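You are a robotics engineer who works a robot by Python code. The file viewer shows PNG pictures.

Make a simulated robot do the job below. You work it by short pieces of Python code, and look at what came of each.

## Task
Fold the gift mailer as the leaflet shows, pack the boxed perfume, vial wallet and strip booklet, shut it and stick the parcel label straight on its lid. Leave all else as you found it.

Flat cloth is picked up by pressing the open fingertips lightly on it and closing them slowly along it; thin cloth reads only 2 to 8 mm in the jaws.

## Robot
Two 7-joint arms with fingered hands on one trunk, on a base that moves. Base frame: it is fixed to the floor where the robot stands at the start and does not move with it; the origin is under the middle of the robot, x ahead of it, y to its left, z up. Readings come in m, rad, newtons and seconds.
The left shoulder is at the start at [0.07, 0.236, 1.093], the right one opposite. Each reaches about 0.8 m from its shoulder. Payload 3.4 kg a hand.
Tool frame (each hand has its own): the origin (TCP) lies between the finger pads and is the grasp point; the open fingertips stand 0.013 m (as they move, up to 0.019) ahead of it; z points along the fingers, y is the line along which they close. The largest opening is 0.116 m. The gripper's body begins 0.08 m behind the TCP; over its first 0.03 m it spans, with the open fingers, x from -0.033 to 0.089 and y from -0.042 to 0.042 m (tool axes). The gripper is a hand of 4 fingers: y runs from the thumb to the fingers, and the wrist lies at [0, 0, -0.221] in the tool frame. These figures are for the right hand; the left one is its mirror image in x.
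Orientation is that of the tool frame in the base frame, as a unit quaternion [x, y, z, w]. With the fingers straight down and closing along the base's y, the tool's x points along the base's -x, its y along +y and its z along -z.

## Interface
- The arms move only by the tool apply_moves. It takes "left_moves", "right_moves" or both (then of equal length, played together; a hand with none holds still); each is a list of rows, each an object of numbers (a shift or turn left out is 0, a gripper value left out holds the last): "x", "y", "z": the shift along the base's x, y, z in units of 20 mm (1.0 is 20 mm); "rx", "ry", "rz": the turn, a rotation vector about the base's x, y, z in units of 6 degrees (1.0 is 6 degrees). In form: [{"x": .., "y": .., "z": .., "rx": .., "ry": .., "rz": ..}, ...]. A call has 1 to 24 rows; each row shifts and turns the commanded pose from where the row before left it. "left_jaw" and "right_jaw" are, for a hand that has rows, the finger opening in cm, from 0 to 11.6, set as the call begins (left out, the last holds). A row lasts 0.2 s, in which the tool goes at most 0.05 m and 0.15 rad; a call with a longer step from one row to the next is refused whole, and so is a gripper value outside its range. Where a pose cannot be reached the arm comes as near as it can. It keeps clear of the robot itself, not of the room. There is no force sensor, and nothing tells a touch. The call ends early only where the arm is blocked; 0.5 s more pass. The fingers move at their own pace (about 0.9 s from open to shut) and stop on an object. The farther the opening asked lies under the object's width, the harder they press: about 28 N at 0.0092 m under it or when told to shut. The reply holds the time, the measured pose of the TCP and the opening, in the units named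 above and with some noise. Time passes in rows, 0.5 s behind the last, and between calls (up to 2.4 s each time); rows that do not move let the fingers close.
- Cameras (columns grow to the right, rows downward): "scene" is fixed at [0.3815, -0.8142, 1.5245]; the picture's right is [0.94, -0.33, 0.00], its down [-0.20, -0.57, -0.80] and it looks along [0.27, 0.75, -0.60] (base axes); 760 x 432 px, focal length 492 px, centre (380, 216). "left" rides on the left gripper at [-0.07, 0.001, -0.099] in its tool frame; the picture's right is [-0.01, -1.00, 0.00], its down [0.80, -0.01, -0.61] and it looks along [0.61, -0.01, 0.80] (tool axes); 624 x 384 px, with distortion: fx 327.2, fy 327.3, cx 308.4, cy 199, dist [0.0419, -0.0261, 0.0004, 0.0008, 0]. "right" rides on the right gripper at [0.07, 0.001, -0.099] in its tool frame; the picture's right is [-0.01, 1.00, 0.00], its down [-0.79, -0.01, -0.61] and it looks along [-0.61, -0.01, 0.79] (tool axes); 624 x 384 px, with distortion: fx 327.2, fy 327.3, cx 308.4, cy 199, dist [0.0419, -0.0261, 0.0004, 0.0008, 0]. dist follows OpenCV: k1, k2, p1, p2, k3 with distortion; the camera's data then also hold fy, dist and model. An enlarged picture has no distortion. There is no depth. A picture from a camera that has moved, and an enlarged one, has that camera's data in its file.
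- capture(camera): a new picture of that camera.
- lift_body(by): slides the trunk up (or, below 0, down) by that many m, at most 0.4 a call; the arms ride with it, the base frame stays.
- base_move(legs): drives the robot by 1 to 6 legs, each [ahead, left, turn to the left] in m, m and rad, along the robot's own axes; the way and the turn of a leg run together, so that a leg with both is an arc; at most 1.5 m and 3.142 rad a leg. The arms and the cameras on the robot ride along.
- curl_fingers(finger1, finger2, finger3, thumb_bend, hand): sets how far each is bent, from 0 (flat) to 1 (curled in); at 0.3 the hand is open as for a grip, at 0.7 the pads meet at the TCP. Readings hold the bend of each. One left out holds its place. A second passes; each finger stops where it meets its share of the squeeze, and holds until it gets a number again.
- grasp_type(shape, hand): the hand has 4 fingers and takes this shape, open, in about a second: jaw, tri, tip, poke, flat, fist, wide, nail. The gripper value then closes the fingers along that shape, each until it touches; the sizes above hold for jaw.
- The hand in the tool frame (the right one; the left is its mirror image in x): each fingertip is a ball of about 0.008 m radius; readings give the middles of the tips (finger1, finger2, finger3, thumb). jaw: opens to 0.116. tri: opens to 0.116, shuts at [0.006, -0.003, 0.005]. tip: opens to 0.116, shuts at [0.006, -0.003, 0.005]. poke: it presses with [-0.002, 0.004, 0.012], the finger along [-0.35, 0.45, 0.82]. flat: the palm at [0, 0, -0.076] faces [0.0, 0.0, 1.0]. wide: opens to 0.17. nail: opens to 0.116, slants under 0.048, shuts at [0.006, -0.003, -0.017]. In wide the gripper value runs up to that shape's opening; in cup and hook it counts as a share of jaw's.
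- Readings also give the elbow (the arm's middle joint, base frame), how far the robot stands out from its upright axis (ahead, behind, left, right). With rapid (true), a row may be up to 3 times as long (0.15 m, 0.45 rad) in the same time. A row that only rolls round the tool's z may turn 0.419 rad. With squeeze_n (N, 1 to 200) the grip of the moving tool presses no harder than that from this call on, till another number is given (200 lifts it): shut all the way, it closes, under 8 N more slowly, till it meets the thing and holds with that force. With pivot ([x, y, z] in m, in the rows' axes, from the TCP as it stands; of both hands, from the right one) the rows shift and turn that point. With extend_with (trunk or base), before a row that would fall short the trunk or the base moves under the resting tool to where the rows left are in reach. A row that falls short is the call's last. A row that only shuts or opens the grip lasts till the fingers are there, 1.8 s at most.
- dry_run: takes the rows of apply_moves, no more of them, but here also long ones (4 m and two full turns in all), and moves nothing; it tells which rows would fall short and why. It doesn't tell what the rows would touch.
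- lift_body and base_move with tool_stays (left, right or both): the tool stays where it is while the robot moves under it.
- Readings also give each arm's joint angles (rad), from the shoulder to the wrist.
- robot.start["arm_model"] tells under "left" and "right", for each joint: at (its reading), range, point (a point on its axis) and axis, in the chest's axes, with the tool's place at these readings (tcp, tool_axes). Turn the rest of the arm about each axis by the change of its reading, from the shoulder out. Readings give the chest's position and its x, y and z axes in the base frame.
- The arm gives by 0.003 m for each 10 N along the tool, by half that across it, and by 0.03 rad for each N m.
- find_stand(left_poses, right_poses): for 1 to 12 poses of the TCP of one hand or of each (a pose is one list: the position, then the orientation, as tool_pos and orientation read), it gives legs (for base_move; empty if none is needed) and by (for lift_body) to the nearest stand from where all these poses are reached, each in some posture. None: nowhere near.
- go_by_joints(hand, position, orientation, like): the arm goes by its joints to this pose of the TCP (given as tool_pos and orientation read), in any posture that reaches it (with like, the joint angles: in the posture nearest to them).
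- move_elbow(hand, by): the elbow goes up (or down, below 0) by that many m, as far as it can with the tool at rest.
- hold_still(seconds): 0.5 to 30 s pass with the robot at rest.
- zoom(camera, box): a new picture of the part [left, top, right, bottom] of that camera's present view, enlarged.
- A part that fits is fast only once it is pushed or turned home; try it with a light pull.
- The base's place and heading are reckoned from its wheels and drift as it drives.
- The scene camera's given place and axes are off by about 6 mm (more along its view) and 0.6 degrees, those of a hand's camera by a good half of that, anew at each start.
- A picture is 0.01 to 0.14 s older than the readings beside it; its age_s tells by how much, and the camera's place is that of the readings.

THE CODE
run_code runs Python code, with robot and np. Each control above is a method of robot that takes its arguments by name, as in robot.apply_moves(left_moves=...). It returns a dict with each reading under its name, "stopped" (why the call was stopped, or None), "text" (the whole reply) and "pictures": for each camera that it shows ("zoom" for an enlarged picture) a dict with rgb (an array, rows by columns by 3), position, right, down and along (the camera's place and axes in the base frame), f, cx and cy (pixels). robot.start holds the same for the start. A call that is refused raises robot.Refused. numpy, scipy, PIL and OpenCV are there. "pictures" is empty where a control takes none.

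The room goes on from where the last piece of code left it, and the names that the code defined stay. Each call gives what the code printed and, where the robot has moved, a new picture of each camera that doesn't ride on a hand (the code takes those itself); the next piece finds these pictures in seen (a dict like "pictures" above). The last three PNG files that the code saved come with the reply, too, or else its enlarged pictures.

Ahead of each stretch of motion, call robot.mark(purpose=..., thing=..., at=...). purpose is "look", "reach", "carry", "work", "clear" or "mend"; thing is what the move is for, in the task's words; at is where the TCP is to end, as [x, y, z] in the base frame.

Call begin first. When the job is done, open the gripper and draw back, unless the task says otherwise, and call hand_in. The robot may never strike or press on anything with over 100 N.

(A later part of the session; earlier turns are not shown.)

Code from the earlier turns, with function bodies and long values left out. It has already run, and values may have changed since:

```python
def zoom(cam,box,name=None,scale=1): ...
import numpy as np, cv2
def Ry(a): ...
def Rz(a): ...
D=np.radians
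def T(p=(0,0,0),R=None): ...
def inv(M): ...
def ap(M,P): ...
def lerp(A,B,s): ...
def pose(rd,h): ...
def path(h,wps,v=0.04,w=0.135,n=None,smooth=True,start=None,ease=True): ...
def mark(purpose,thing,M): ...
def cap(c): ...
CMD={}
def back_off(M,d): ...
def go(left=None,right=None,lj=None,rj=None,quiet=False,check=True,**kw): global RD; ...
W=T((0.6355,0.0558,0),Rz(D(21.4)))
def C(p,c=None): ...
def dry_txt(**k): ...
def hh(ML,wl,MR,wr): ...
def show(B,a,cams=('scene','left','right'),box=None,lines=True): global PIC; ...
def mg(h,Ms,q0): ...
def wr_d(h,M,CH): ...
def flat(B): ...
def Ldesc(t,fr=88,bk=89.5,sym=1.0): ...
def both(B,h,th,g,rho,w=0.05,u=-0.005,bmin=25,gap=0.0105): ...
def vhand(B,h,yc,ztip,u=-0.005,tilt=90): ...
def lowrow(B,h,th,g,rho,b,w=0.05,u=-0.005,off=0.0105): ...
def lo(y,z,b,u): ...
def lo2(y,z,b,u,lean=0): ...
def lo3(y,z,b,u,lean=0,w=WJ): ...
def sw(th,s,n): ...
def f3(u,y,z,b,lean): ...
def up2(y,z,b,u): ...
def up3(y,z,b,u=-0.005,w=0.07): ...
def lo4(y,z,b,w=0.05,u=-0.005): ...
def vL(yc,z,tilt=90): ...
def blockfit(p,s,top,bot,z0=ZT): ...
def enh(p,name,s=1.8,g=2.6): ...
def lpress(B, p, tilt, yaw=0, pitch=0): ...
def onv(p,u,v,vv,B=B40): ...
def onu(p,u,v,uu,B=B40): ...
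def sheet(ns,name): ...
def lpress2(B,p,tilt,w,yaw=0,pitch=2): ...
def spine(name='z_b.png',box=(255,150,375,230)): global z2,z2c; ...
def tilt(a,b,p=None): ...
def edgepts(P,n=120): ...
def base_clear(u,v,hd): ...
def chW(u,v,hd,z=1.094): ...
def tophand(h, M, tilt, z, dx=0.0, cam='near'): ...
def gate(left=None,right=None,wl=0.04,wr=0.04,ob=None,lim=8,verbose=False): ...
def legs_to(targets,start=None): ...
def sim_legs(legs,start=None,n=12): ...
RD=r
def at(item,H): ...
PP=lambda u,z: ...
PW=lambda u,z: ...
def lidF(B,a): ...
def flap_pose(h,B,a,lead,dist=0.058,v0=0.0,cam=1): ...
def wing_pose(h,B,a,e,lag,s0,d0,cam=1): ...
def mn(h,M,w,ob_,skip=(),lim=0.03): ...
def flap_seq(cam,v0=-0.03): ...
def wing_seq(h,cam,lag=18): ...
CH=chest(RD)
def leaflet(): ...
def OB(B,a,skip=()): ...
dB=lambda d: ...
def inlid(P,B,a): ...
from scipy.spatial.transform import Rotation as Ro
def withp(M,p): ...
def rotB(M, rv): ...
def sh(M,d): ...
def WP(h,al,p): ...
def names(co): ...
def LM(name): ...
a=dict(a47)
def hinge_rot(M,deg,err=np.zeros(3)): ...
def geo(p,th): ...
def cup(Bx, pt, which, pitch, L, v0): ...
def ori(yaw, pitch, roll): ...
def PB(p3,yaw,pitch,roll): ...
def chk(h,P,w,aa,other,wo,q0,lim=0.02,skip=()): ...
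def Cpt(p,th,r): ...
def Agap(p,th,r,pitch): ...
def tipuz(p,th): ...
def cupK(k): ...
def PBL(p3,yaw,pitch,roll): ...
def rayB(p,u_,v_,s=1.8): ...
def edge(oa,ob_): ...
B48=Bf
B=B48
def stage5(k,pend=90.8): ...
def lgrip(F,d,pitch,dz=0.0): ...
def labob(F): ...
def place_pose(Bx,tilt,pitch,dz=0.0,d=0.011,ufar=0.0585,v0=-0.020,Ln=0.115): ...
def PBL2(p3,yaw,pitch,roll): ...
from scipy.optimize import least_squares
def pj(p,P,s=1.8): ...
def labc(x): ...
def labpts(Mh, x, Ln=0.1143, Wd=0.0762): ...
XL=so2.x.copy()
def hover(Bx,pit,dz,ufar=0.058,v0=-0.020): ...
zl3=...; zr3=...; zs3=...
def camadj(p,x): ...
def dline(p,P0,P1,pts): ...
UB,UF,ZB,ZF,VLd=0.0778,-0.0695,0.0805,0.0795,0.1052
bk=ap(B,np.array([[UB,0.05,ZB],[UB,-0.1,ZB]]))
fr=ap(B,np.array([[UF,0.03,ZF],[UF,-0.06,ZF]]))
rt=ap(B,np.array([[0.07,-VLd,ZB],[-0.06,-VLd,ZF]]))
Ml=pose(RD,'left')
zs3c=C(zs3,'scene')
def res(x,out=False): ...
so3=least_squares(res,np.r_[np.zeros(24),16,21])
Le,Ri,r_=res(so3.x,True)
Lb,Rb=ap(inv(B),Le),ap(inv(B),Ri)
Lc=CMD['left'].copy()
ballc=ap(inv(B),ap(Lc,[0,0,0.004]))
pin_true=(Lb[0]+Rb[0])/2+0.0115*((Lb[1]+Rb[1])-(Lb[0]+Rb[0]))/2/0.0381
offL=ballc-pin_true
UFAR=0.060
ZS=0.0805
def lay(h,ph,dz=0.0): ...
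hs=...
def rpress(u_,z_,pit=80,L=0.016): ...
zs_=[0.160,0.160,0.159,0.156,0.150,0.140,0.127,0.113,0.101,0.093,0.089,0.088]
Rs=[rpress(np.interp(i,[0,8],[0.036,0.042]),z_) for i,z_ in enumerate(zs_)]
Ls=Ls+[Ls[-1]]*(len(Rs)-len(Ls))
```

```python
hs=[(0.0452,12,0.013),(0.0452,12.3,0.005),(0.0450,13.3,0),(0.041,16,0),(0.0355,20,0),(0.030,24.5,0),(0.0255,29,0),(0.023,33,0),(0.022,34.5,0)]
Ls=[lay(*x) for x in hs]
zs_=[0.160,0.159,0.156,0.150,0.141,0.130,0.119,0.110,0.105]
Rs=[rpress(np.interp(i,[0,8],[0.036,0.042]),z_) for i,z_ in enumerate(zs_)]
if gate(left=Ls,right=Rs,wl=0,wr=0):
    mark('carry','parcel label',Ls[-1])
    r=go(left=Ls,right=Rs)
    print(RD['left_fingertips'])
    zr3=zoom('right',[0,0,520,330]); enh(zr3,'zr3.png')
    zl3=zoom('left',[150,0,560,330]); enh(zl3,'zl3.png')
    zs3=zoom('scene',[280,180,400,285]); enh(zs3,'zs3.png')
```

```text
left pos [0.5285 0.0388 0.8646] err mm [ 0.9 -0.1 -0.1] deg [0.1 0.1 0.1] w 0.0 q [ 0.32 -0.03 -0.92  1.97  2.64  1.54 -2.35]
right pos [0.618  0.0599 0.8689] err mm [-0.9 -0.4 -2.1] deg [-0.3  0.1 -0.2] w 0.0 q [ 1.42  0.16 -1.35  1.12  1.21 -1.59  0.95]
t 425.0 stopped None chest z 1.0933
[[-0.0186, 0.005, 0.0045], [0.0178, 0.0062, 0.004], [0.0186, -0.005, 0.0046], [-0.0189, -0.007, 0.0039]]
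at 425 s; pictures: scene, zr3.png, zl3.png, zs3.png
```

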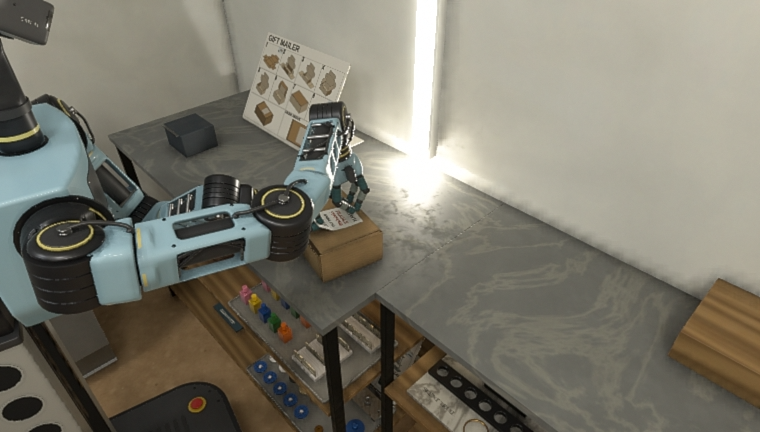

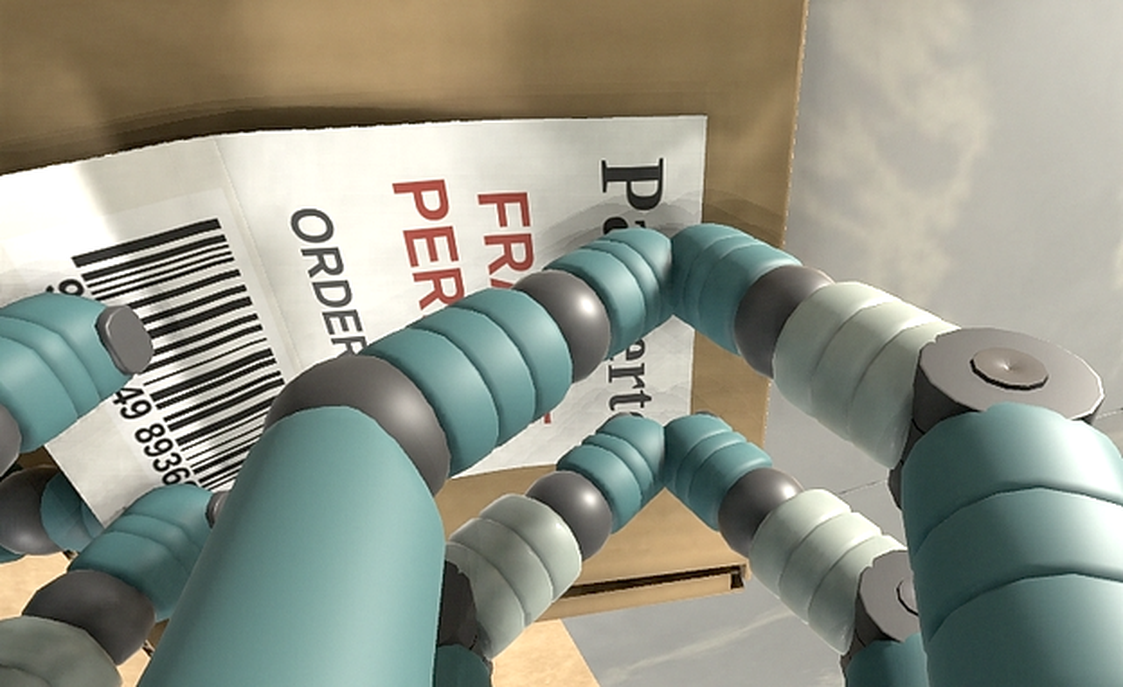

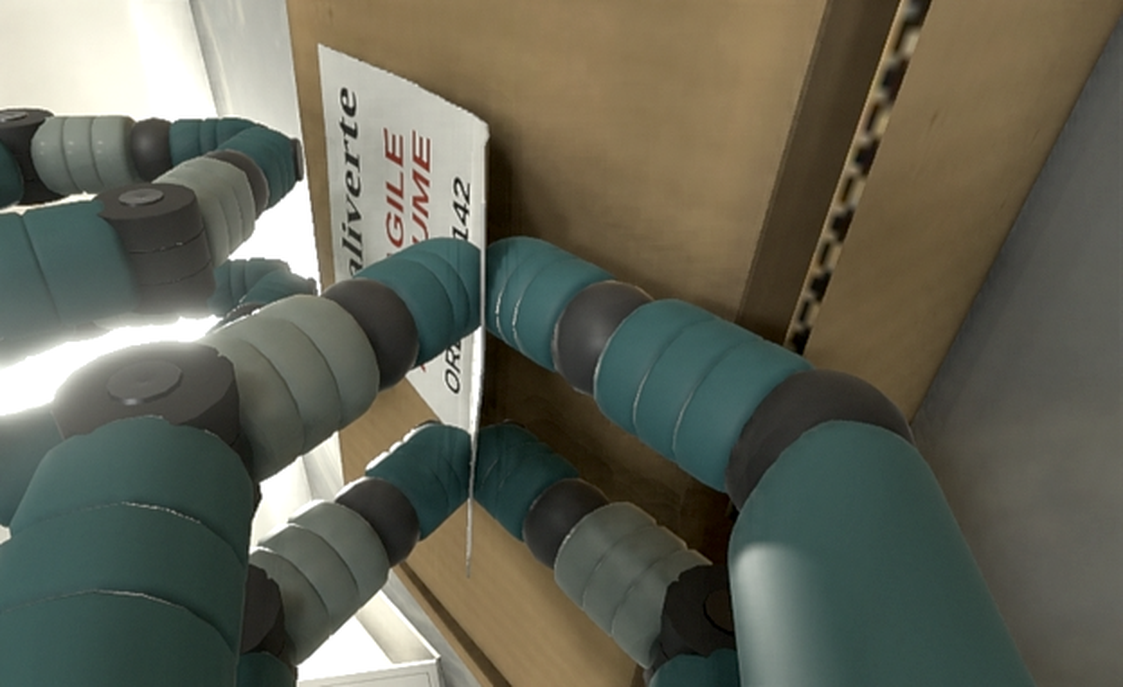

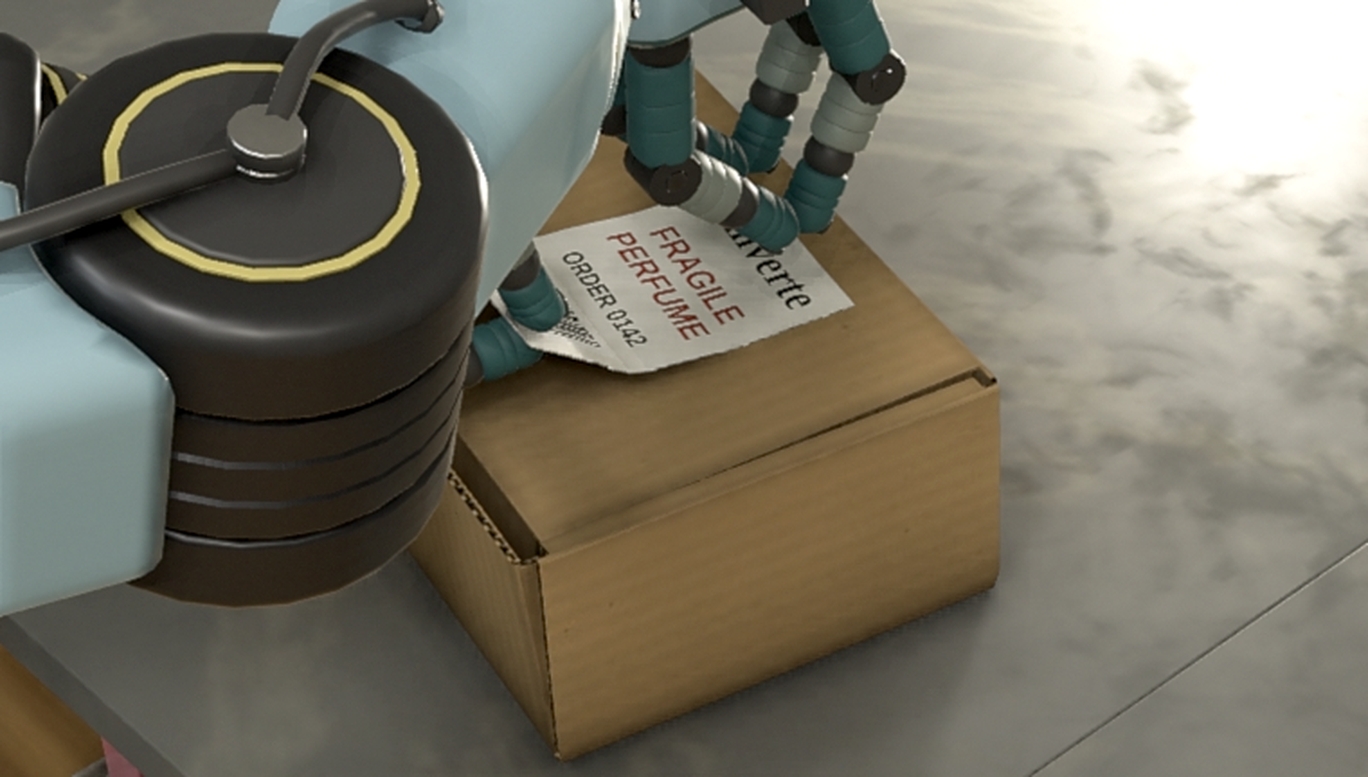

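```python
def onlid(p,pts,z=0.0805):
    out=[]
    for q in pts:
        c,d=rayB(p,*q); out.append((c+d*(z-c[2])/d[2])[:2])
    return np.array(out)
def ang(P): d=P[-1]-P[0]; return round(float(np.degrees(np.arctan2(d[0],-d[1]))),2)
for nm,p,fe,be in (('right',zr3,[(707,116),(692,412)],[(809,0),(765,440)]),('left',zl3,[(335,282),(318,44)],[(317,282),(286,0)]),('scene',C(zs3,'scene'),[(800,243),(854,305)],[(845,222),(982,368)])):
    F_,B_=onlid(p,fe),onlid(p,be); print(nm,np.round(F_,4).tolist(),np.round(B_,4).tolist(),ang(F_),ang(B_))
```

```text
right [[0.064, 0.0168], [0.0622, -0.0494]] [[0.0809, 0.0341], [0.0811, -0.0609]] -1.56 0.1
left [[0.0636, 0.0062], [0.0575, -0.0621]] [[0.0788, 0.0124], [0.075, -0.0701]] -5.12 -2.64
scene [[0.0603, -0.023], [0.0591, -0.0594]] [[0.0778, -0.0207], [0.0765, -0.1063]] -2.02 -0.9
at 425 s; pictures: none, as the robot has not moved
```

```python
def yawabout(M,deg,c):
    R_=Ro.from_rotvec([0,0,np.radians(deg)]).as_matrix(); N=M.copy(); N[:3,:3]=R_@M[:3,:3]; N[:3,3]=c+R_@(M[:3,3]-c); return N
Lq=yawabout(CMD['left'],1.4,ap(B,[0.02,-0.02,0.08]))
Ls=[lerp(CMD['left'],Lq,0.7),Lq,Lq,Lq,Lq,Lq]
Rs=[rpress(0.041,z_) for z_ in (0.103,0.099,0.094,0.090,0.0875,0.0875)]
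if gate(left=Ls,right=Rs,wl=0,wr=0):
    mark('work','parcel label',Rs[-1])
    r=go(left=Ls,right=Rs)
    print(RD['left_fingertips'],RD['right_fingertips'])
    zr3=zoom('right',[0,0,520,330]); enh(zr3,'zr3.png')
    zl3=zoom('left',[150,0,560,330]); enh(zl3,'zl3.png')
    zs3=zoom('scene',[280,180,400,285]); enh(zs3,'zs3.png')
```

```text
left pos [0.5281 0.0359 0.8647] err mm [ 0.1 -1.5  0. ] deg [ 0.   0.1 -0.3] w 0.0 q [ 0.32 -0.04 -0.92  1.95  2.62  1.54 -2.33]
right pos [0.6149 0.0601 0.8556] err mm [-3.   0.   2.1] deg [-0.2  0.  -0.2] w 0.0 q [ 1.4   0.16 -1.38  1.12  1.2  -1.55  0.96]
t 426.3 stopped None chest z 1.0965
[[-0.0186, 0.005, 0.0045], [0.0178, 0.0062, 0.004], [0.0185, -0.0049, 0.0046], [-0.0184, -0.0056, 0.0037]] [[0.0195, 0.0062, 0.0049], [-0.0189, 0.0037, 0.0044], [-0.0195, -0.0068, 0.004], [0.0173, -0.0054, 0.0051]]
at 426 s; pictures: scene, zr3.png, zl3.png, zs3.png
```

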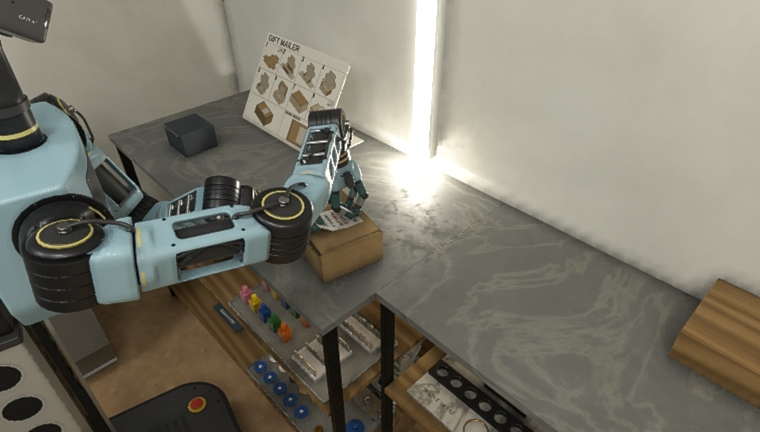

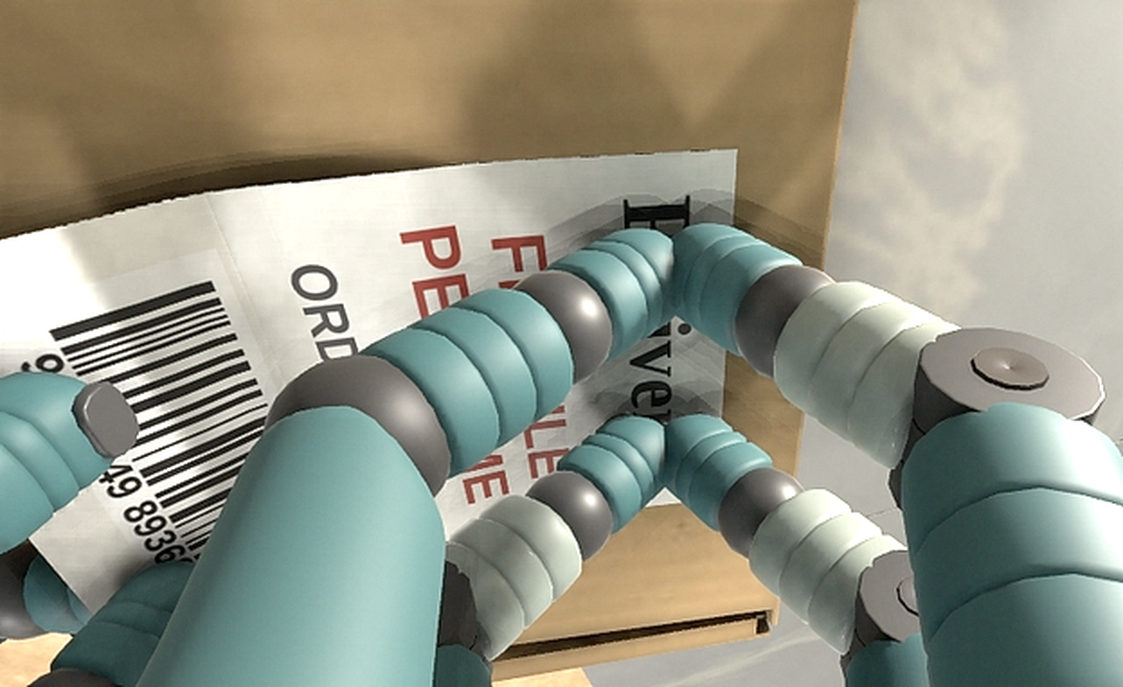

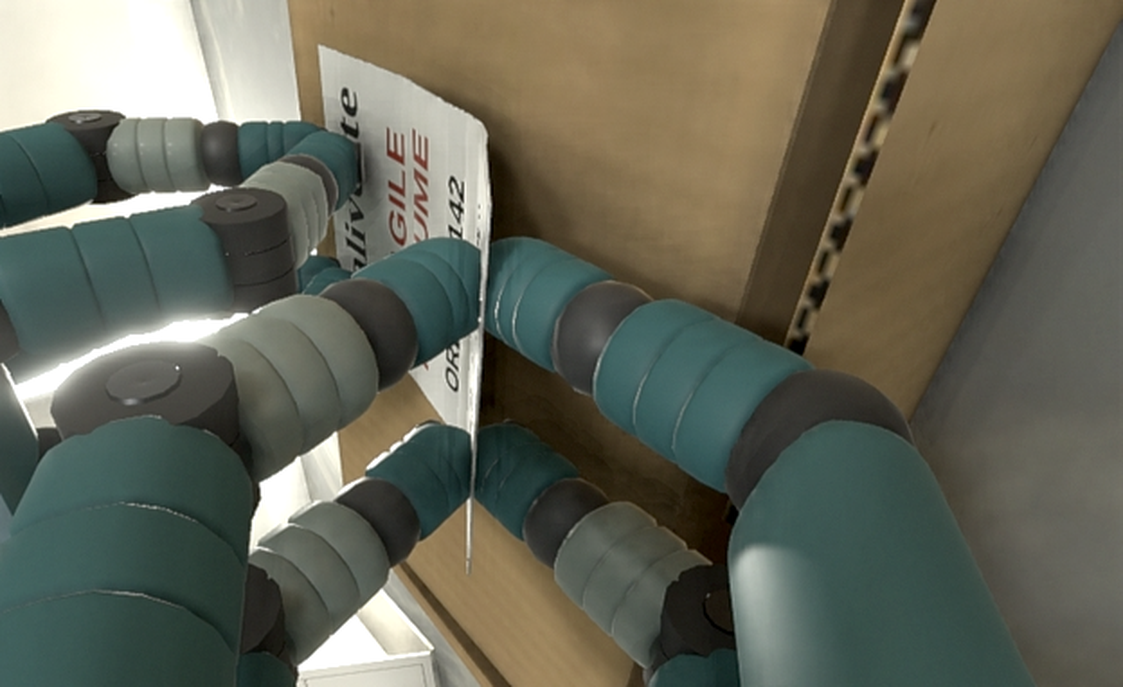

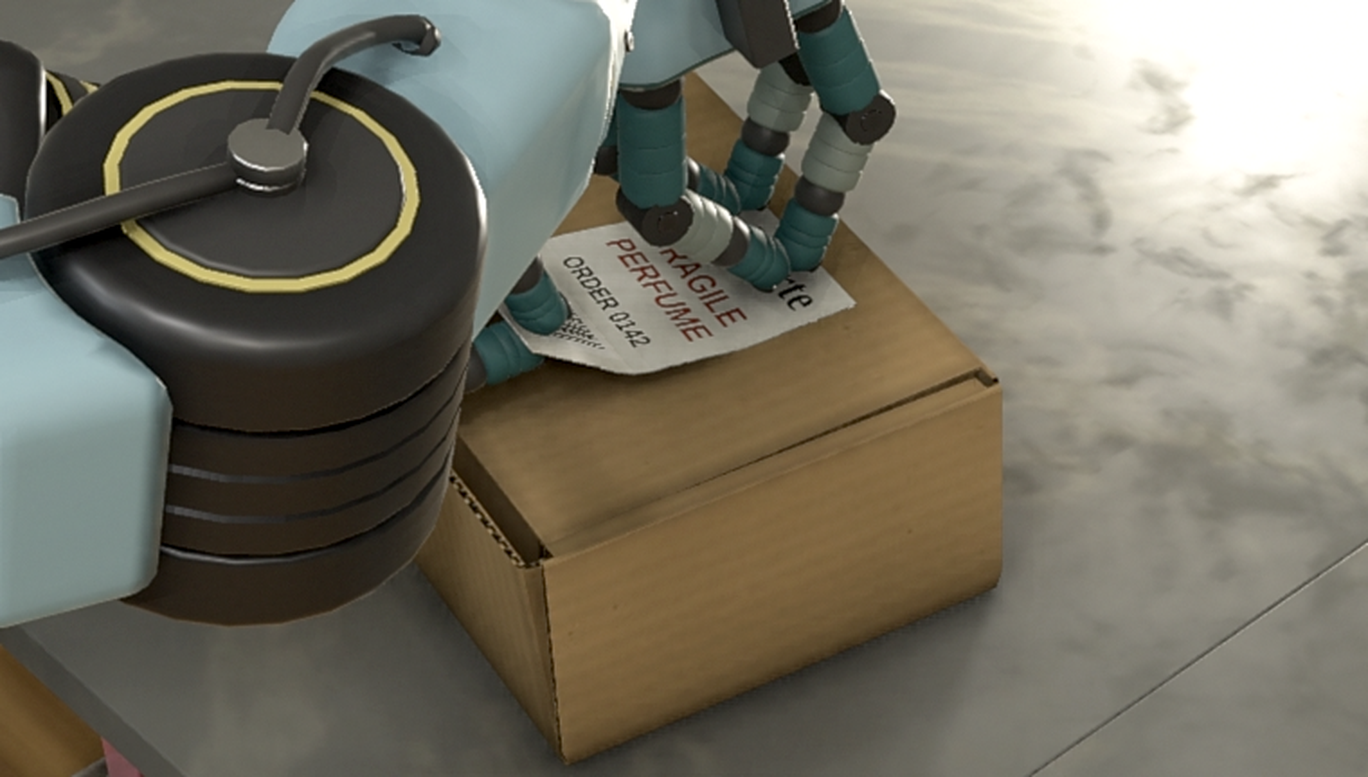

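```python
Lc=CMD['left'].copy()
def dBx(M,d): return sh(M,B[:3,:3]@np.array(d))
Lw=[dBx(Lc,d) for d in ((-0.003,0,0.003),(-0.012,0,0.004),(-0.026,0,0.005),(-0.045,0,0.009),(-0.066,0,0.018),(-0.086,0,0.029),(-0.098,0,0.037),(-0.102,0,0.040))]
for M in Lw: print(np.round(ap(inv(B),M[:3,3]),3),round(float(wr_d('left',M,CH)),3),mn('left',sh(M,-B[:3,:3]@offL),0.006,OB(B,a),lim=0.06)[:3])
print(dry_txt(left=Lw))
L3=0.038
RP2=cup(B,[-0.034,0.0875],'C',90,L3,-0.020); print(hh(Lw[-1],0.006,RP2,0.022),wr_d('right',RP2,CH))
print(dry_txt(right=[rpress(0.041,0.105),dBx(RP2,(0,0,0.02)),RP2,dBx(RP2,(0,0,0.03)),dBx(RP2,(0.0,-0.1,0.13))]))
```

```text
[-0.048 -0.024  0.107] 0.369 [('front', 9), ('lid', 7), ('flap', 8)]
[-0.057 -0.024  0.108] 0.363 [('front', 10), ('lid', 10), ('flap', 10)]
[-0.071 -0.024  0.109] 0.354 [('front', 13), ('lid', 12), ('flap', 12)]
[-0.09  -0.024  0.113] 0.341 [('front', 19), ('lid', 24), ('flap', 24)]
[-0.111 -0.024  0.122] 0.326 [('front', 38), ('lid', 46), ('flap', 46)]
[-0.131 -0.024  0.133] 0.313 [('front', 60)]
[-0.143 -0.024  0.141] 0.305 []
[-0.147 -0.024  0.144] 0.302 []
every row is in reach
(60, 'f-1+1_2', 'f-1-1_0') 0.49912216417668037
every row is in reach
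at 426 s; pictures: scene
```

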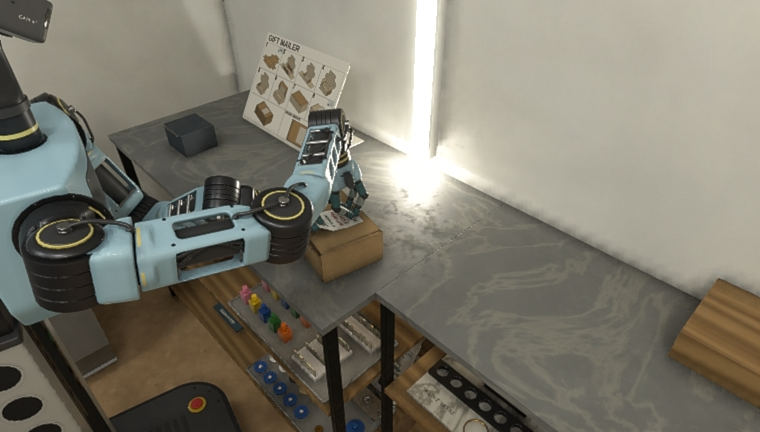

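```python
mark('clear','parcel label',Lw[-1])
r=go(left=Lw,lj=0.007)
print(RD['left_fingertips'])
zr3=zoom('right',[0,0,520,330]); enh(zr3,'zr3.png')
zl3=zoom('left',[100,0,480,250]); enh(zl3,'zl3.png')
zs3=zoom('scene',[280,180,400,285]); enh(zs3,'zs3.png')
```

```text
left pos [0.4277 0.0164 0.9051] err mm [-0.4 -0.2  0.4] deg [-0.1 -0.   0.1] w 0.0071 q [ 0.11 -0.1  -1.1   2.24  2.35  1.75 -2.44]
t 428.5 stopped None chest z 1.0954
[[-0.0196, 0.0097, 0.0044], [0.0187, 0.0096, 0.0053], [0.0185, -0.0089, 0.0039], [-0.0185, -0.0098, 0.0027]]
at 429 s; pictures: scene, zr3.png, zl3.png, zs3.png
```

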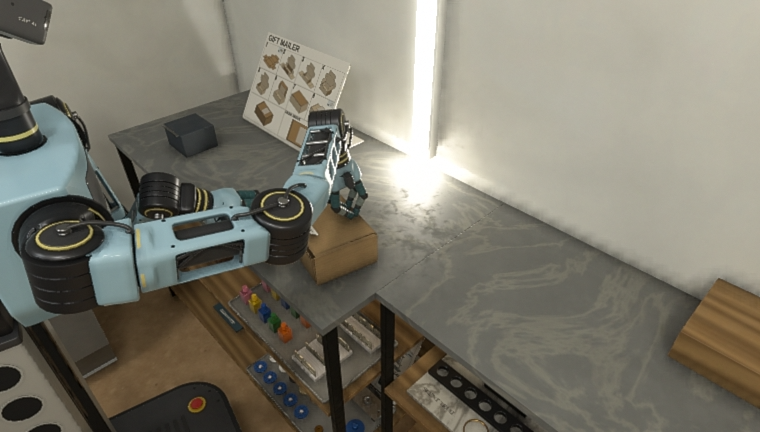

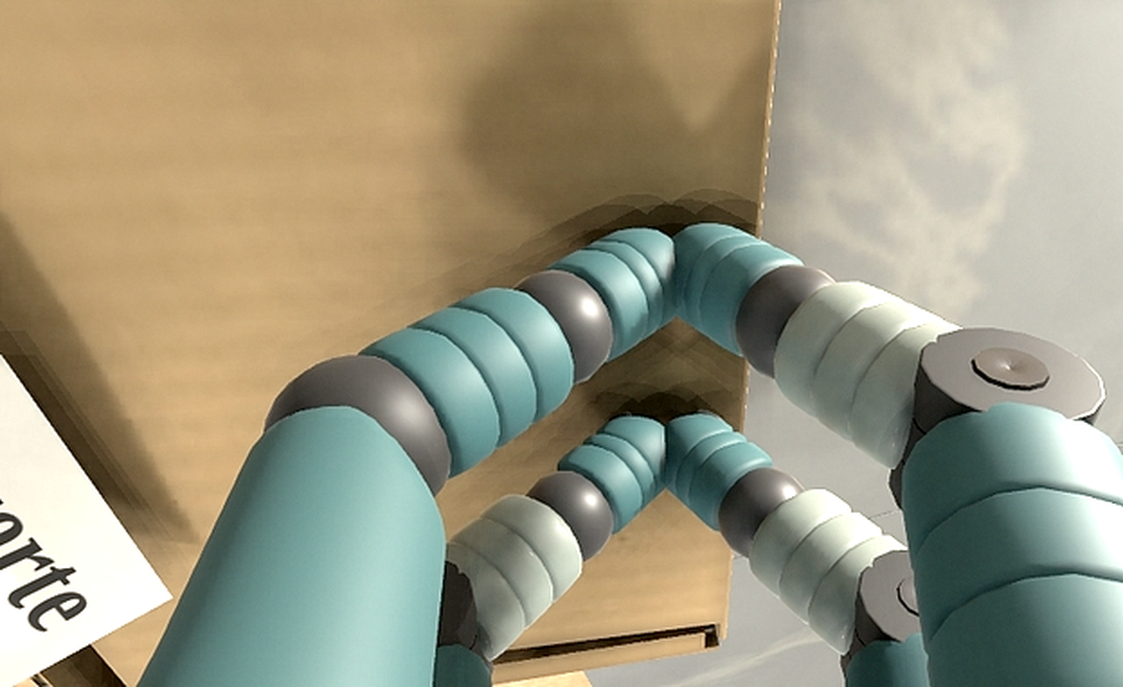

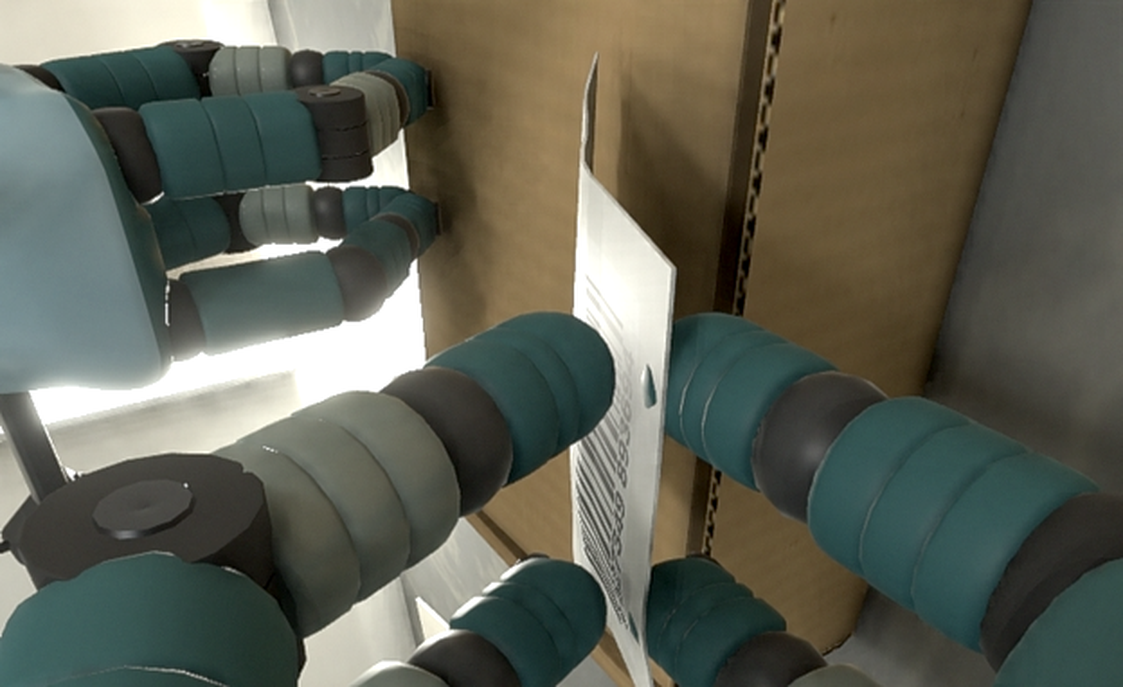

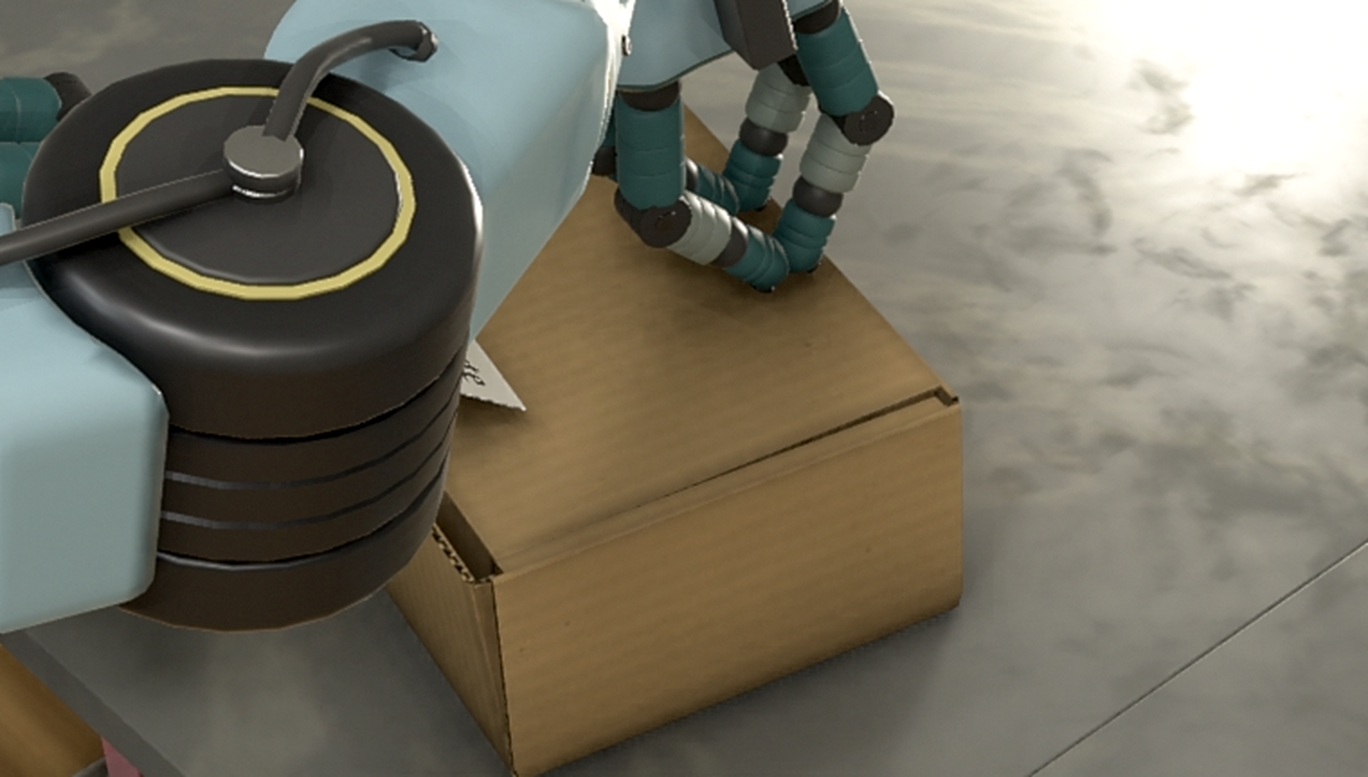

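```python
print(RD['right_tool_pos'],np.round(np.array(RD['right_tool_pos'])-CMD['right'][:3,3],4),RD['left_bend'],RD['left_width'])
za=zoom('left',[255,85,385,165]); enh(za,'za.png')
zb=zoom('left',[255,175,385,280]); enh(zb,'zb.png')
cr=cap('right'); enh(cr,'cr.png')
```

```text
[0.6145, 0.0604, 0.8554] [-0.0034  0.0003  0.0019] [0.7, 0.69, 0.69, 0.67] 0.0071
at 429 s; pictures: za.png, zb.png, cr.png
```

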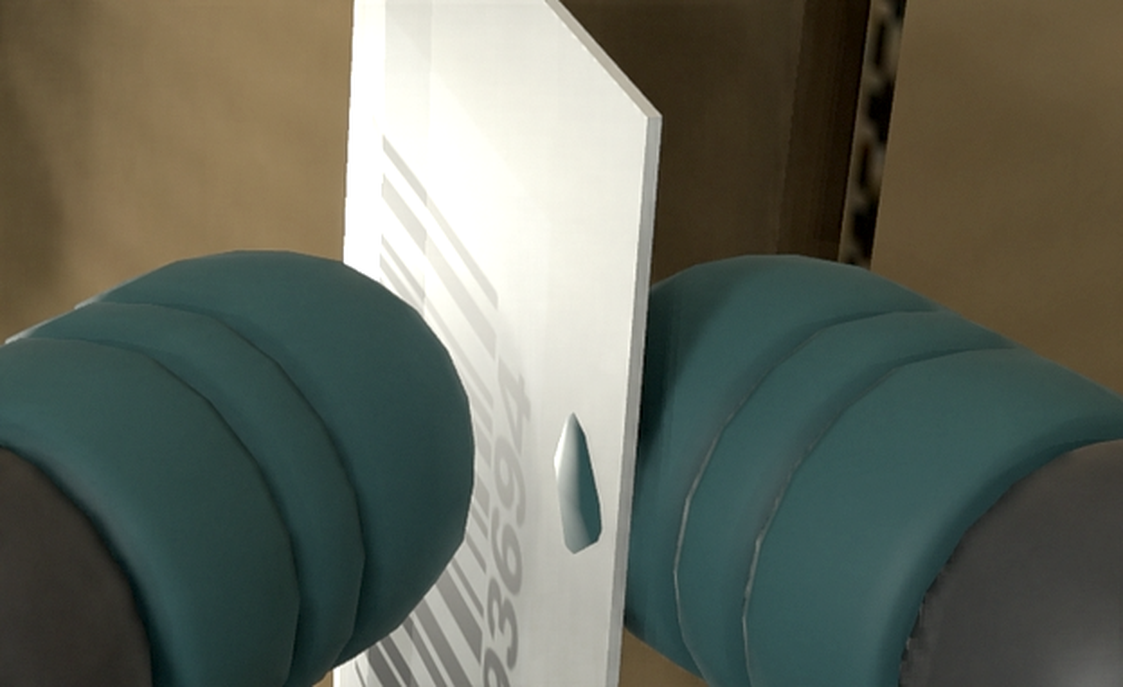

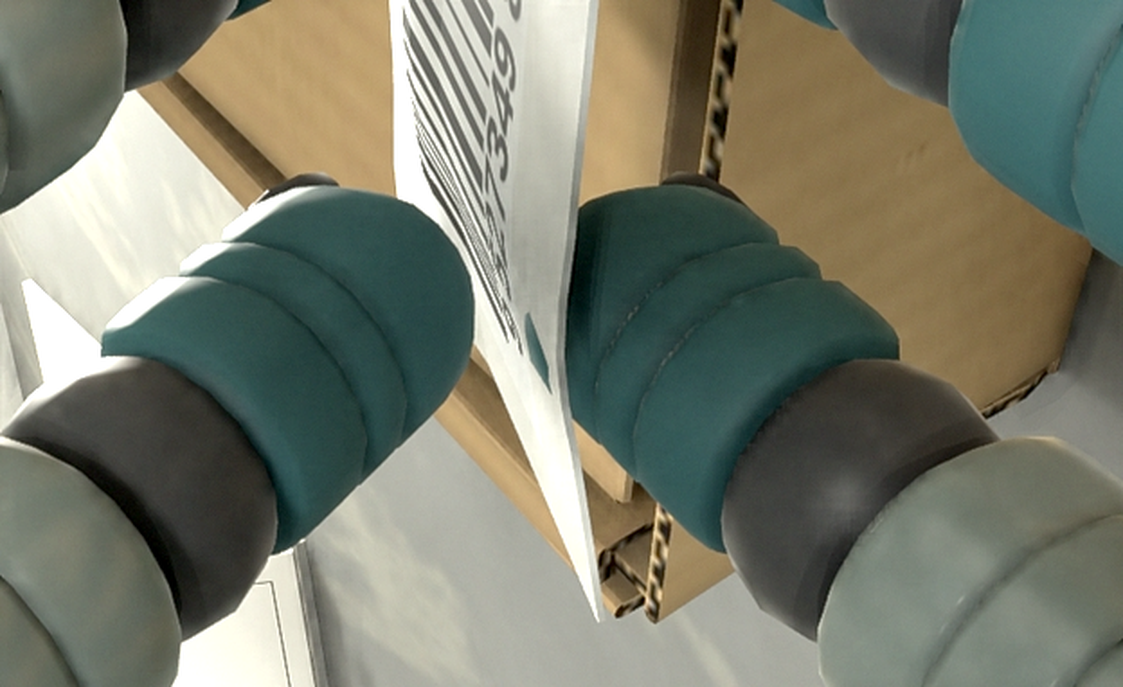

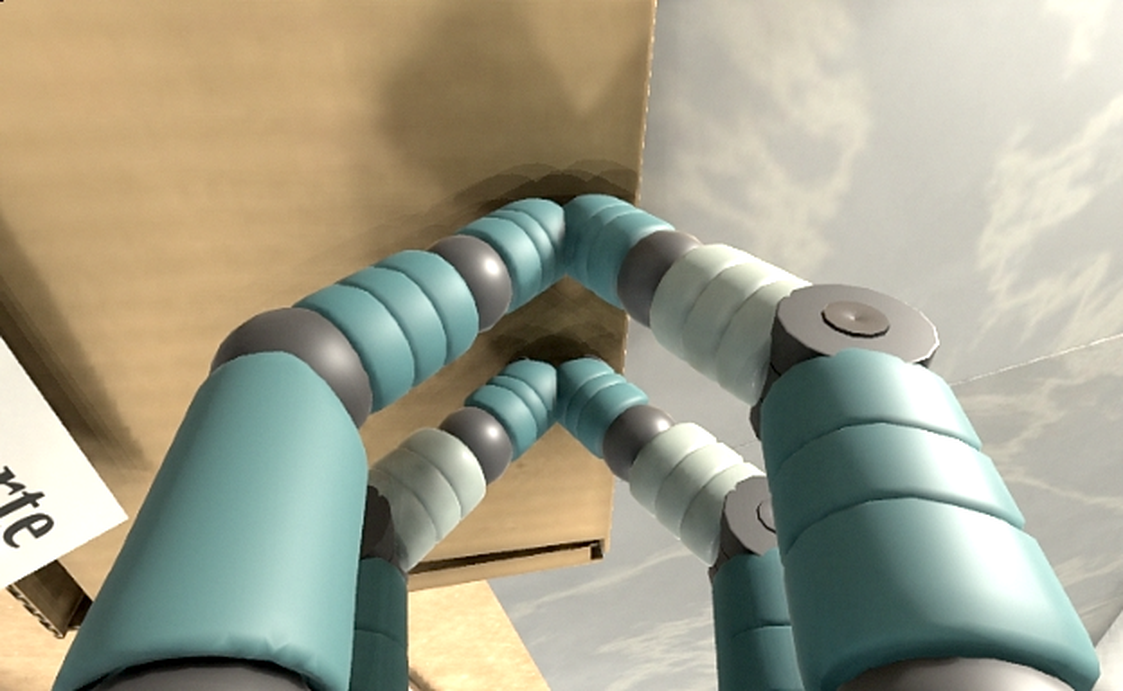

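```python
Ml=pose(RD,'left')
def rayT(p,u_,v_,s=1.8):
    d=np.array(p['along'])+np.array(p['right'])*(u_/s-p['cx'])/p['f']+np.array(p['down'])*(v_/s-p['cy'])/p['f']
    d=Ml[:3,:3].T@d; return ap(inv(Ml),np.array(p['position'],float)),d/np.linalg.norm(d)
sil={'upN':(za,-0.019,[(255,251),(340,263),(420,317),(460,380),(474,455),(463,540),(420,603),(365,652),(170,262)]),
     'loN':(za,-0.019,[(780,255),(700,266),(655,287),(860,267),(628,628),(670,662)]),
     'upF':(zb,0.019,[(330,187),(400,200),(445,237),(470,285),(472,340),(450,388),(280,197)]),
     'loF':(zb,0.019,[(660,186),(610,193),(580,208),(720,196),(572,418)])}
cen={}
for k,(p,x0,pts) in sil.items():
    rs=[rayT(p,*q) for q in pts]
    def f_(x):
        c=np.array([x0,x[0],x[1]]); return np.r_[[ (np.linalg.norm(np.cross(c-o,d))-x[2])*1e4 for o,d in rs],(x[1]-0.0045)/0.002]
    s_=least_squares(f_,[0.01 if k[0]=='u' else -0.01,0.004,0.0085]); cen[k]=(np.array([x0,s_.x[0],s_.x[1]]),s_.x[2]); print(k,np.round(s_.x,4),np.round(s_.fun,1))
def labT(x,Ln=0.1143,Wd=0.0762):
    F=T((x[0],x[1],x[2]),Ry(x[3])@Rz(x[4])); P_=[np.zeros(3)]
    for an in (x[5],x[6],x[7]): P_.append(P_[-1]+Ln/3*np.array([0,-np.sin(D(an)),np.cos(D(an))]))
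    P_=np.array(P_); return ap(F,P_+[Wd/2,0,0]),ap(F,P_-[Wd/2,0,0])
def f2(x):
    Le,Ri=labT(x); Le,Ri=ap(Ml,Le),ap(Ml,Ri)
    return np.r_[(pj(za,Ri[0])-[(652,119)]).ravel()/3,(pj(zb,Le[0])-[(602,618)]).ravel()/3,(pj(zl3,Ri[[0,1,3]])-[(674,267),(580,163),(597,53)]).ravel()/2,dline(za,Ri[0],Ri[1],[(545,0)])/3,dline(zb,Le[1],Ri[1],[(390,0),(393,170)])/6,(x[7]-x[6]-5)/2,x[0]/0.003,x[3]/0.03]
s4=least_squares(f2,[0,-0.003,-0.004,0,0,-18,-2,3]); print(np.round(s4.x,4),np.round(s4.fun,1))
Le,Ri=labT(s4.x); nn=np.cross(Ri[1]-Ri[0],Le[0]-Ri[0]); nn/=np.linalg.norm(nn); e1=(Ri[1]-Ri[0])/np.linalg.norm(Ri[1]-Ri[0])
for k,(c,r_) in cen.items(): print(k,'dist to top face',round(float((c-Ri[0])@nn),4),'r',round(r_,4),'from edge',round(float((c-Ri[0])@e1),4))
print(np.round(ap(inv(B)@Ml,Ri),4))
```

```text
upN [0.0084 0.006  0.0085] [-1.9 -0.4  0.5  0.7 -0.2  0.7 -1.3  0.3  1.5  0.7]
loN [-0.012   0.0057  0.0085] [-1.3  0.   0.9  0.6 -0.8  0.6  0.6]
upF [0.0093 0.0048 0.0084] [-1.1 -0.5 -0.2  0.9  0.9 -1.2  1.2  0.1]
loF [-0.0109  0.005   0.0085] [-1.6 -0.   0.9  0.9 -0.2  0.2]
[ 9.00000e-04 -6.60000e-03 -3.30000e-03 -2.01000e-02 -1.52000e-02
 -1.84136e+01 -5.36200e-01  4.48620e+00] [ 1.8 -1.2 -3.1  0.1  0.3  0.5 -4.5  1.2 -0.  -0.4  0.9 -4.  -4.5  0.
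  0.3 -0.7]
upN dist to top face 0.0108 r 0.0085 from edge 0.0138
loN dist to top face -0.0084 r 0.0085 from edge 0.0071
upF dist to top face 0.0129 r 0.0084 from edge 0.0124
loF dist to top face -0.0064 r 0.0085 from edge 0.0062
[[-0.153  -0.0613  0.1424]
 [-0.1164 -0.0612  0.1319]
 [-0.0848 -0.0616  0.1106]
 [-0.0551 -0.062   0.0866]]
at 429 s; pictures: none, as the robot has not moved
```

```python
show(B,a,cams=('scene',),box=[280,180,400,290],lines=False)
p=PIC['scene']; print(p['f'],p['cx'],p['cy'])
```

```text
1930.5 537.1 141.4
at 429 s; pictures: v_scene.png
```

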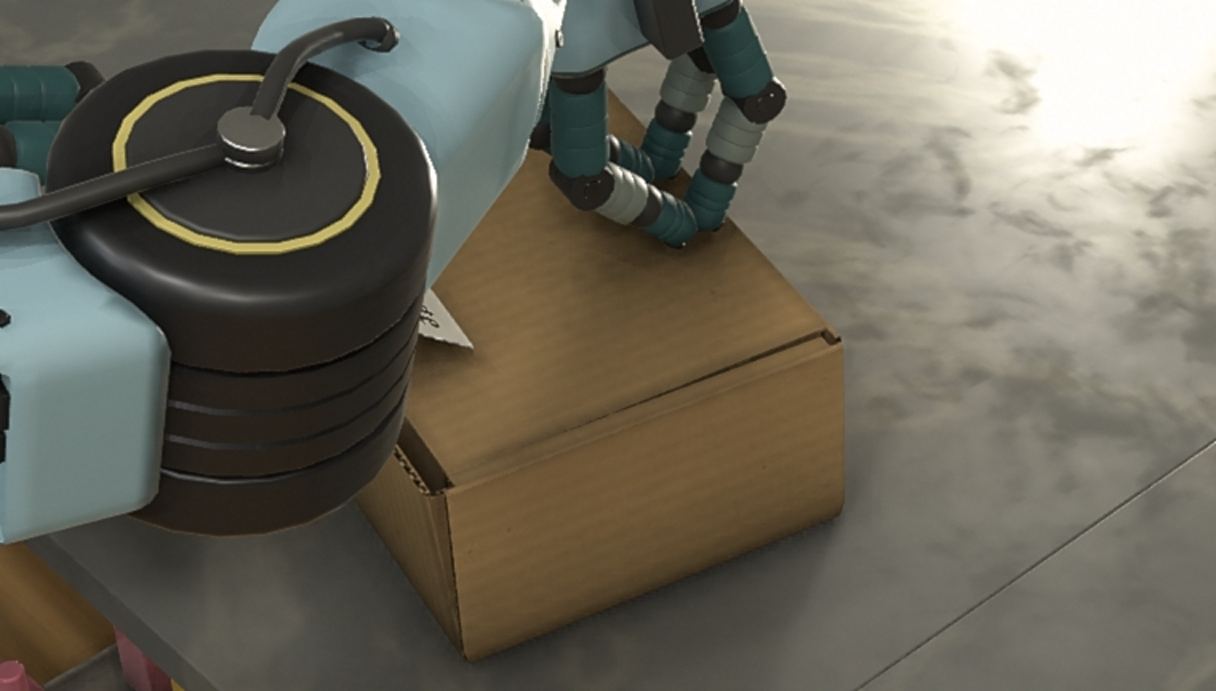

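```python
def pj16(p,P): return pj(p,P,1.6)
def fb(x):
    Bx=B48@T((x[0],x[1],0),Rz(x[2]))
    r1=(pj16(p,ap(Bx,np.array([[0.077,-VLd,ZB],[UF,-VLd,ZF],[-0.0757,-0.1155,0.001],[0.0757,-0.1155,0.001]])))-[(827,330),(453,486),(467,660),(843,513)]).ravel()/3
    q=pj16(p,ap(Bx,np.array([[UB,0.1,ZB],[UB,-0.1,ZB]]))); d=q[1]-q[0]; nn=np.array([-d[1],d[0]])/np.linalg.norm(d)
    r2=(np.array([(610,90),(730,220),(800,298)])-q[0])@nn/1.5
    return np.r_[r1,r2]
sb=least_squares(fb,[0,0,0]); print(np.round(sb.x,4),np.degrees(sb.x[2]),np.round(sb.fun,1))
B49=B48@T((sb.x[0],sb.x[1],0),Rz(sb.x[2])); B=B49
print(np.round(ap(inv(W),B[:3,3]),4))
print('right cam back edge',onlid(zr3,[(781,0),(727,620)]),ang(onlid(zr3,[(781,0),(727,620)])))
XT=s4.x.copy(); XT[3]=0; XT[4]=0
LeT,RiT=labT(XT); mid=(LeT+RiT)/2; print(np.round(mid,4))
BALL=np.array([0,-0.0110,0.005])    # lower fingertips' centre in the tool frame
def lball(u_,z_,pit,v_=-0.020,off=None):
    M=lgrip(B,0,pit); c=ap(B,np.array([u_,v_,z_])+(offL if off is None else off)); M[:3,3]=c-M[:3,:3]@BALL; return M
for pit in (28,31,34.5,38):
    M=lball(0,0,pit,0,np.zeros(3)); print(pit,np.round(ap(inv(B)@M,mid),4).tolist())
print(np.round(ap(inv(B)@CMD['left'],BALL)-offL,4))
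```

```text
[-0.0139 -0.003  -0.0073] -0.4169339121717404 [ 1.  -0.2 -1.5 -3.4 -1.   3.4  0.2  0.9 -0.9  0.1  1.6]
[-0.0731  0.0375  0.7605]
right cam back edge [[ 0.07896299  0.04229344]
 [ 0.07856606 -0.10293005]] -0.16
[[ 0.0009 -0.0066 -0.0033]
 [ 0.0009  0.0055  0.0328]
 [ 0.0009  0.0058  0.0709]
 [ 0.0009  0.0029  0.1089]]
28 [[-0.0053, 0.0009, 0.0078], [0.0323, 0.0009, 0.0015], [0.0661, 0.0009, -0.0161], [0.0983, 0.0009, -0.0366]]
31 [[-0.0048, 0.0009, 0.0081], [0.0323, 0.0009, -0.0002], [0.0652, 0.0009, -0.0195], [0.0962, 0.0009, -0.0417]]
34.5 [[-0.0043, 0.0009, 0.0084], [0.0323, 0.0009, -0.0022], [0.0639, 0.0009, -0.0235], [0.0935, 0.0009, -0.0474]]
38 [[-0.0038, 0.0009, 0.0086], [0.0321, 0.0009, -0.0042], [0.0623, 0.0009, -0.0273], [0.0904, 0.0009, -0.0531]]
[-0.1309 -0.0197  0.1329]
at 429 s; pictures: none, as the robot has not moved
```

```python
WJ=0.038; LR=WJ+0.016
def rpin(u_,z_,pit=80,v_=-0.020):
    # closing axis across the box, camera on the far side; (u_,z_) = centres of the near row of tips
    ph=D(pit); z=np.array([np.cos(ph),0,-np.sin(ph)]); x=np.array([np.sin(ph),0,np.cos(ph)])
    return B@T(np.array([u_,v_,z_])+0.019*x-0.0045*z,np.stack([x,np.cross(z,x),z],1))
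RW2=rpin(0.034,0.160)
R1=dBx(CMD['right'],(0,0,0.008)); R2=dBx(CMD['right'],(0,0,0.025))
PR=[R1,R2]+path('right',[RW2],v=0.02,w=0.14,start=R2)
HV=lball(0.063-0.0935,0.0805+0.0474+0.016,34.5)
Lc=CMD['left'].copy(); La=dBx(Lc,(0.006,0,0.014)); Lb_=lerp(Lc,HV,0.55); Lb_=dBx(Lb_,(0,0,0.012))
PLh=path('left',[La,Lb_,HV],n=10)
n=max(len(PR),len(PLh)+3); PLh=[Lc]*3+PLh; PLh+= [PLh[-1]]*(n-len(PLh)); PR+=[PR[-1]]*(n-len(PR))
m,qs=mg('right',PR,np.array(RD['right_joint angles'])); print(m,np.round(qs[-1],2))
for ML_,MR_ in zip(PLh,PR): print(np.round(ap(inv(B)@ML_,mid[3])-offL,3),np.round(ap(inv(B),MR_[:3,3]),3),hh(ML_,0.007,MR_,0.0),hh(ML_,0.007,MR_,WJ)[0])
print(n,dry_txt(left=PLh,right=PR))
LE=lball(-0.042,0.099,40); LE2=lball(-0.046,0.101,60); PIN=rpin(0.031,0.083)
print(hh(LE,0.007,PIN,WJ),hh(LE,0.022,PIN,WJ),hh(dBx(LE2,(0.006,0,0.004)),0.022,PIN,WJ),mn('left',dBx(LE,-offL),0.007,OB(B,a)))
print(dry_txt(left=[HV,LE,LE2,dBx(LE2,(-0.03,0,0.01)),dBx(LE2,(-0.10,0,0.05))],right=[RW2,PIN,PIN,PIN,rpin(-0.034,0.085,90)]))
```

```text
['j6:0.54', 'j6:0.53', 'j6:0.53', 'j6:0.53', 'j6:0.52', 'j6:0.52', 'j6:0.51', 'j6:0.51', 'j6:0.51', 'j6:0.50', 'j6:0.50', 'j6:0.49', 'j6:0.48', 'j6:0.48', 'j7:0.43'] [ 1.68  0.2  -1.58  1.17  1.51 -1.53  2.58]
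[-0.037 -0.017  0.085] [ 0.062 -0.017  0.101] (122, 'f-1+1_2', 'body') 111
[-0.037 -0.017  0.085] [ 0.062 -0.017  0.118] (122, 'f-1+1_2', 'f-1-1_0') 110
[-0.037 -0.017  0.085] [ 0.062 -0.017  0.12 ] (120, 'f-1+1_2', 'f-1-1_0') 108
[-0.036 -0.017  0.092] [ 0.061 -0.017  0.125] (116, 'f-1+1_2', 'f-1-1_0') 105
[-0.028 -0.017  0.1  ] [ 0.06  -0.017  0.129] (107, 'f-1+1_2', 'f-1-1_0') 97
[-0.016 -0.017  0.102] [ 0.059 -0.018  0.133] (95, 'f+1+1_2', 'f-1-1_0') 83
[-0.004 -0.017  0.103] [ 0.058 -0.018  0.137] (81, 'f+1+1_2', 'f-1-1_0') 71
[ 0.008 -0.018  0.103] [ 0.057 -0.018  0.141] (69, 'f+1+1_2', 'f-1-1_0') 60
[ 0.02  -0.018  0.103] [ 0.057 -0.018  0.145] (58, 'f+1+1_2', 'f-1-1_0') 51
[ 0.032 -0.018  0.103] [ 0.056 -0.019  0.149] (48, 'f+1+1_2', 'f-1-1_0') 43
[ 0.044 -0.019  0.101] [ 0.055 -0.019  0.153] (41, 'f+1+1_2', 'f-1-1_0') 39
[ 0.056 -0.019  0.098] [ 0.054 -0.019  0.157] (35, 'f+1+1_2', 'f-1-1_0') 34
[ 0.063 -0.019  0.096] [ 0.053 -0.02   0.161] (33, 'f+1+1_2', 'f-1-1_1') 33
[ 0.063 -0.019  0.096] [ 0.052 -0.02   0.165] (36, 'f+1+1_2', 'f-1-1_1') 38
[ 0.063 -0.019  0.096] [ 0.052 -0.02   0.168] (38, 'f-1+1_2', 'f-1+1_1') 39
15 every row is in reach
(23, 'f+1+1_0', 'pod') (19, 'f+1+1_0', 'pod') (-1, 'f+1+1_0', 'pod') [('front', 15), ('lid', 13), ('flap', 13)]
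left hand would fall short: row 3, 4, 5 (row 3: the arm would meet the robot's body; short by 0.0 m and 0.175 rad; another posture of the arm reaches the last pose; with extend_with the robot looks for a place from which the rows
at 429 s; pictures: scene
```

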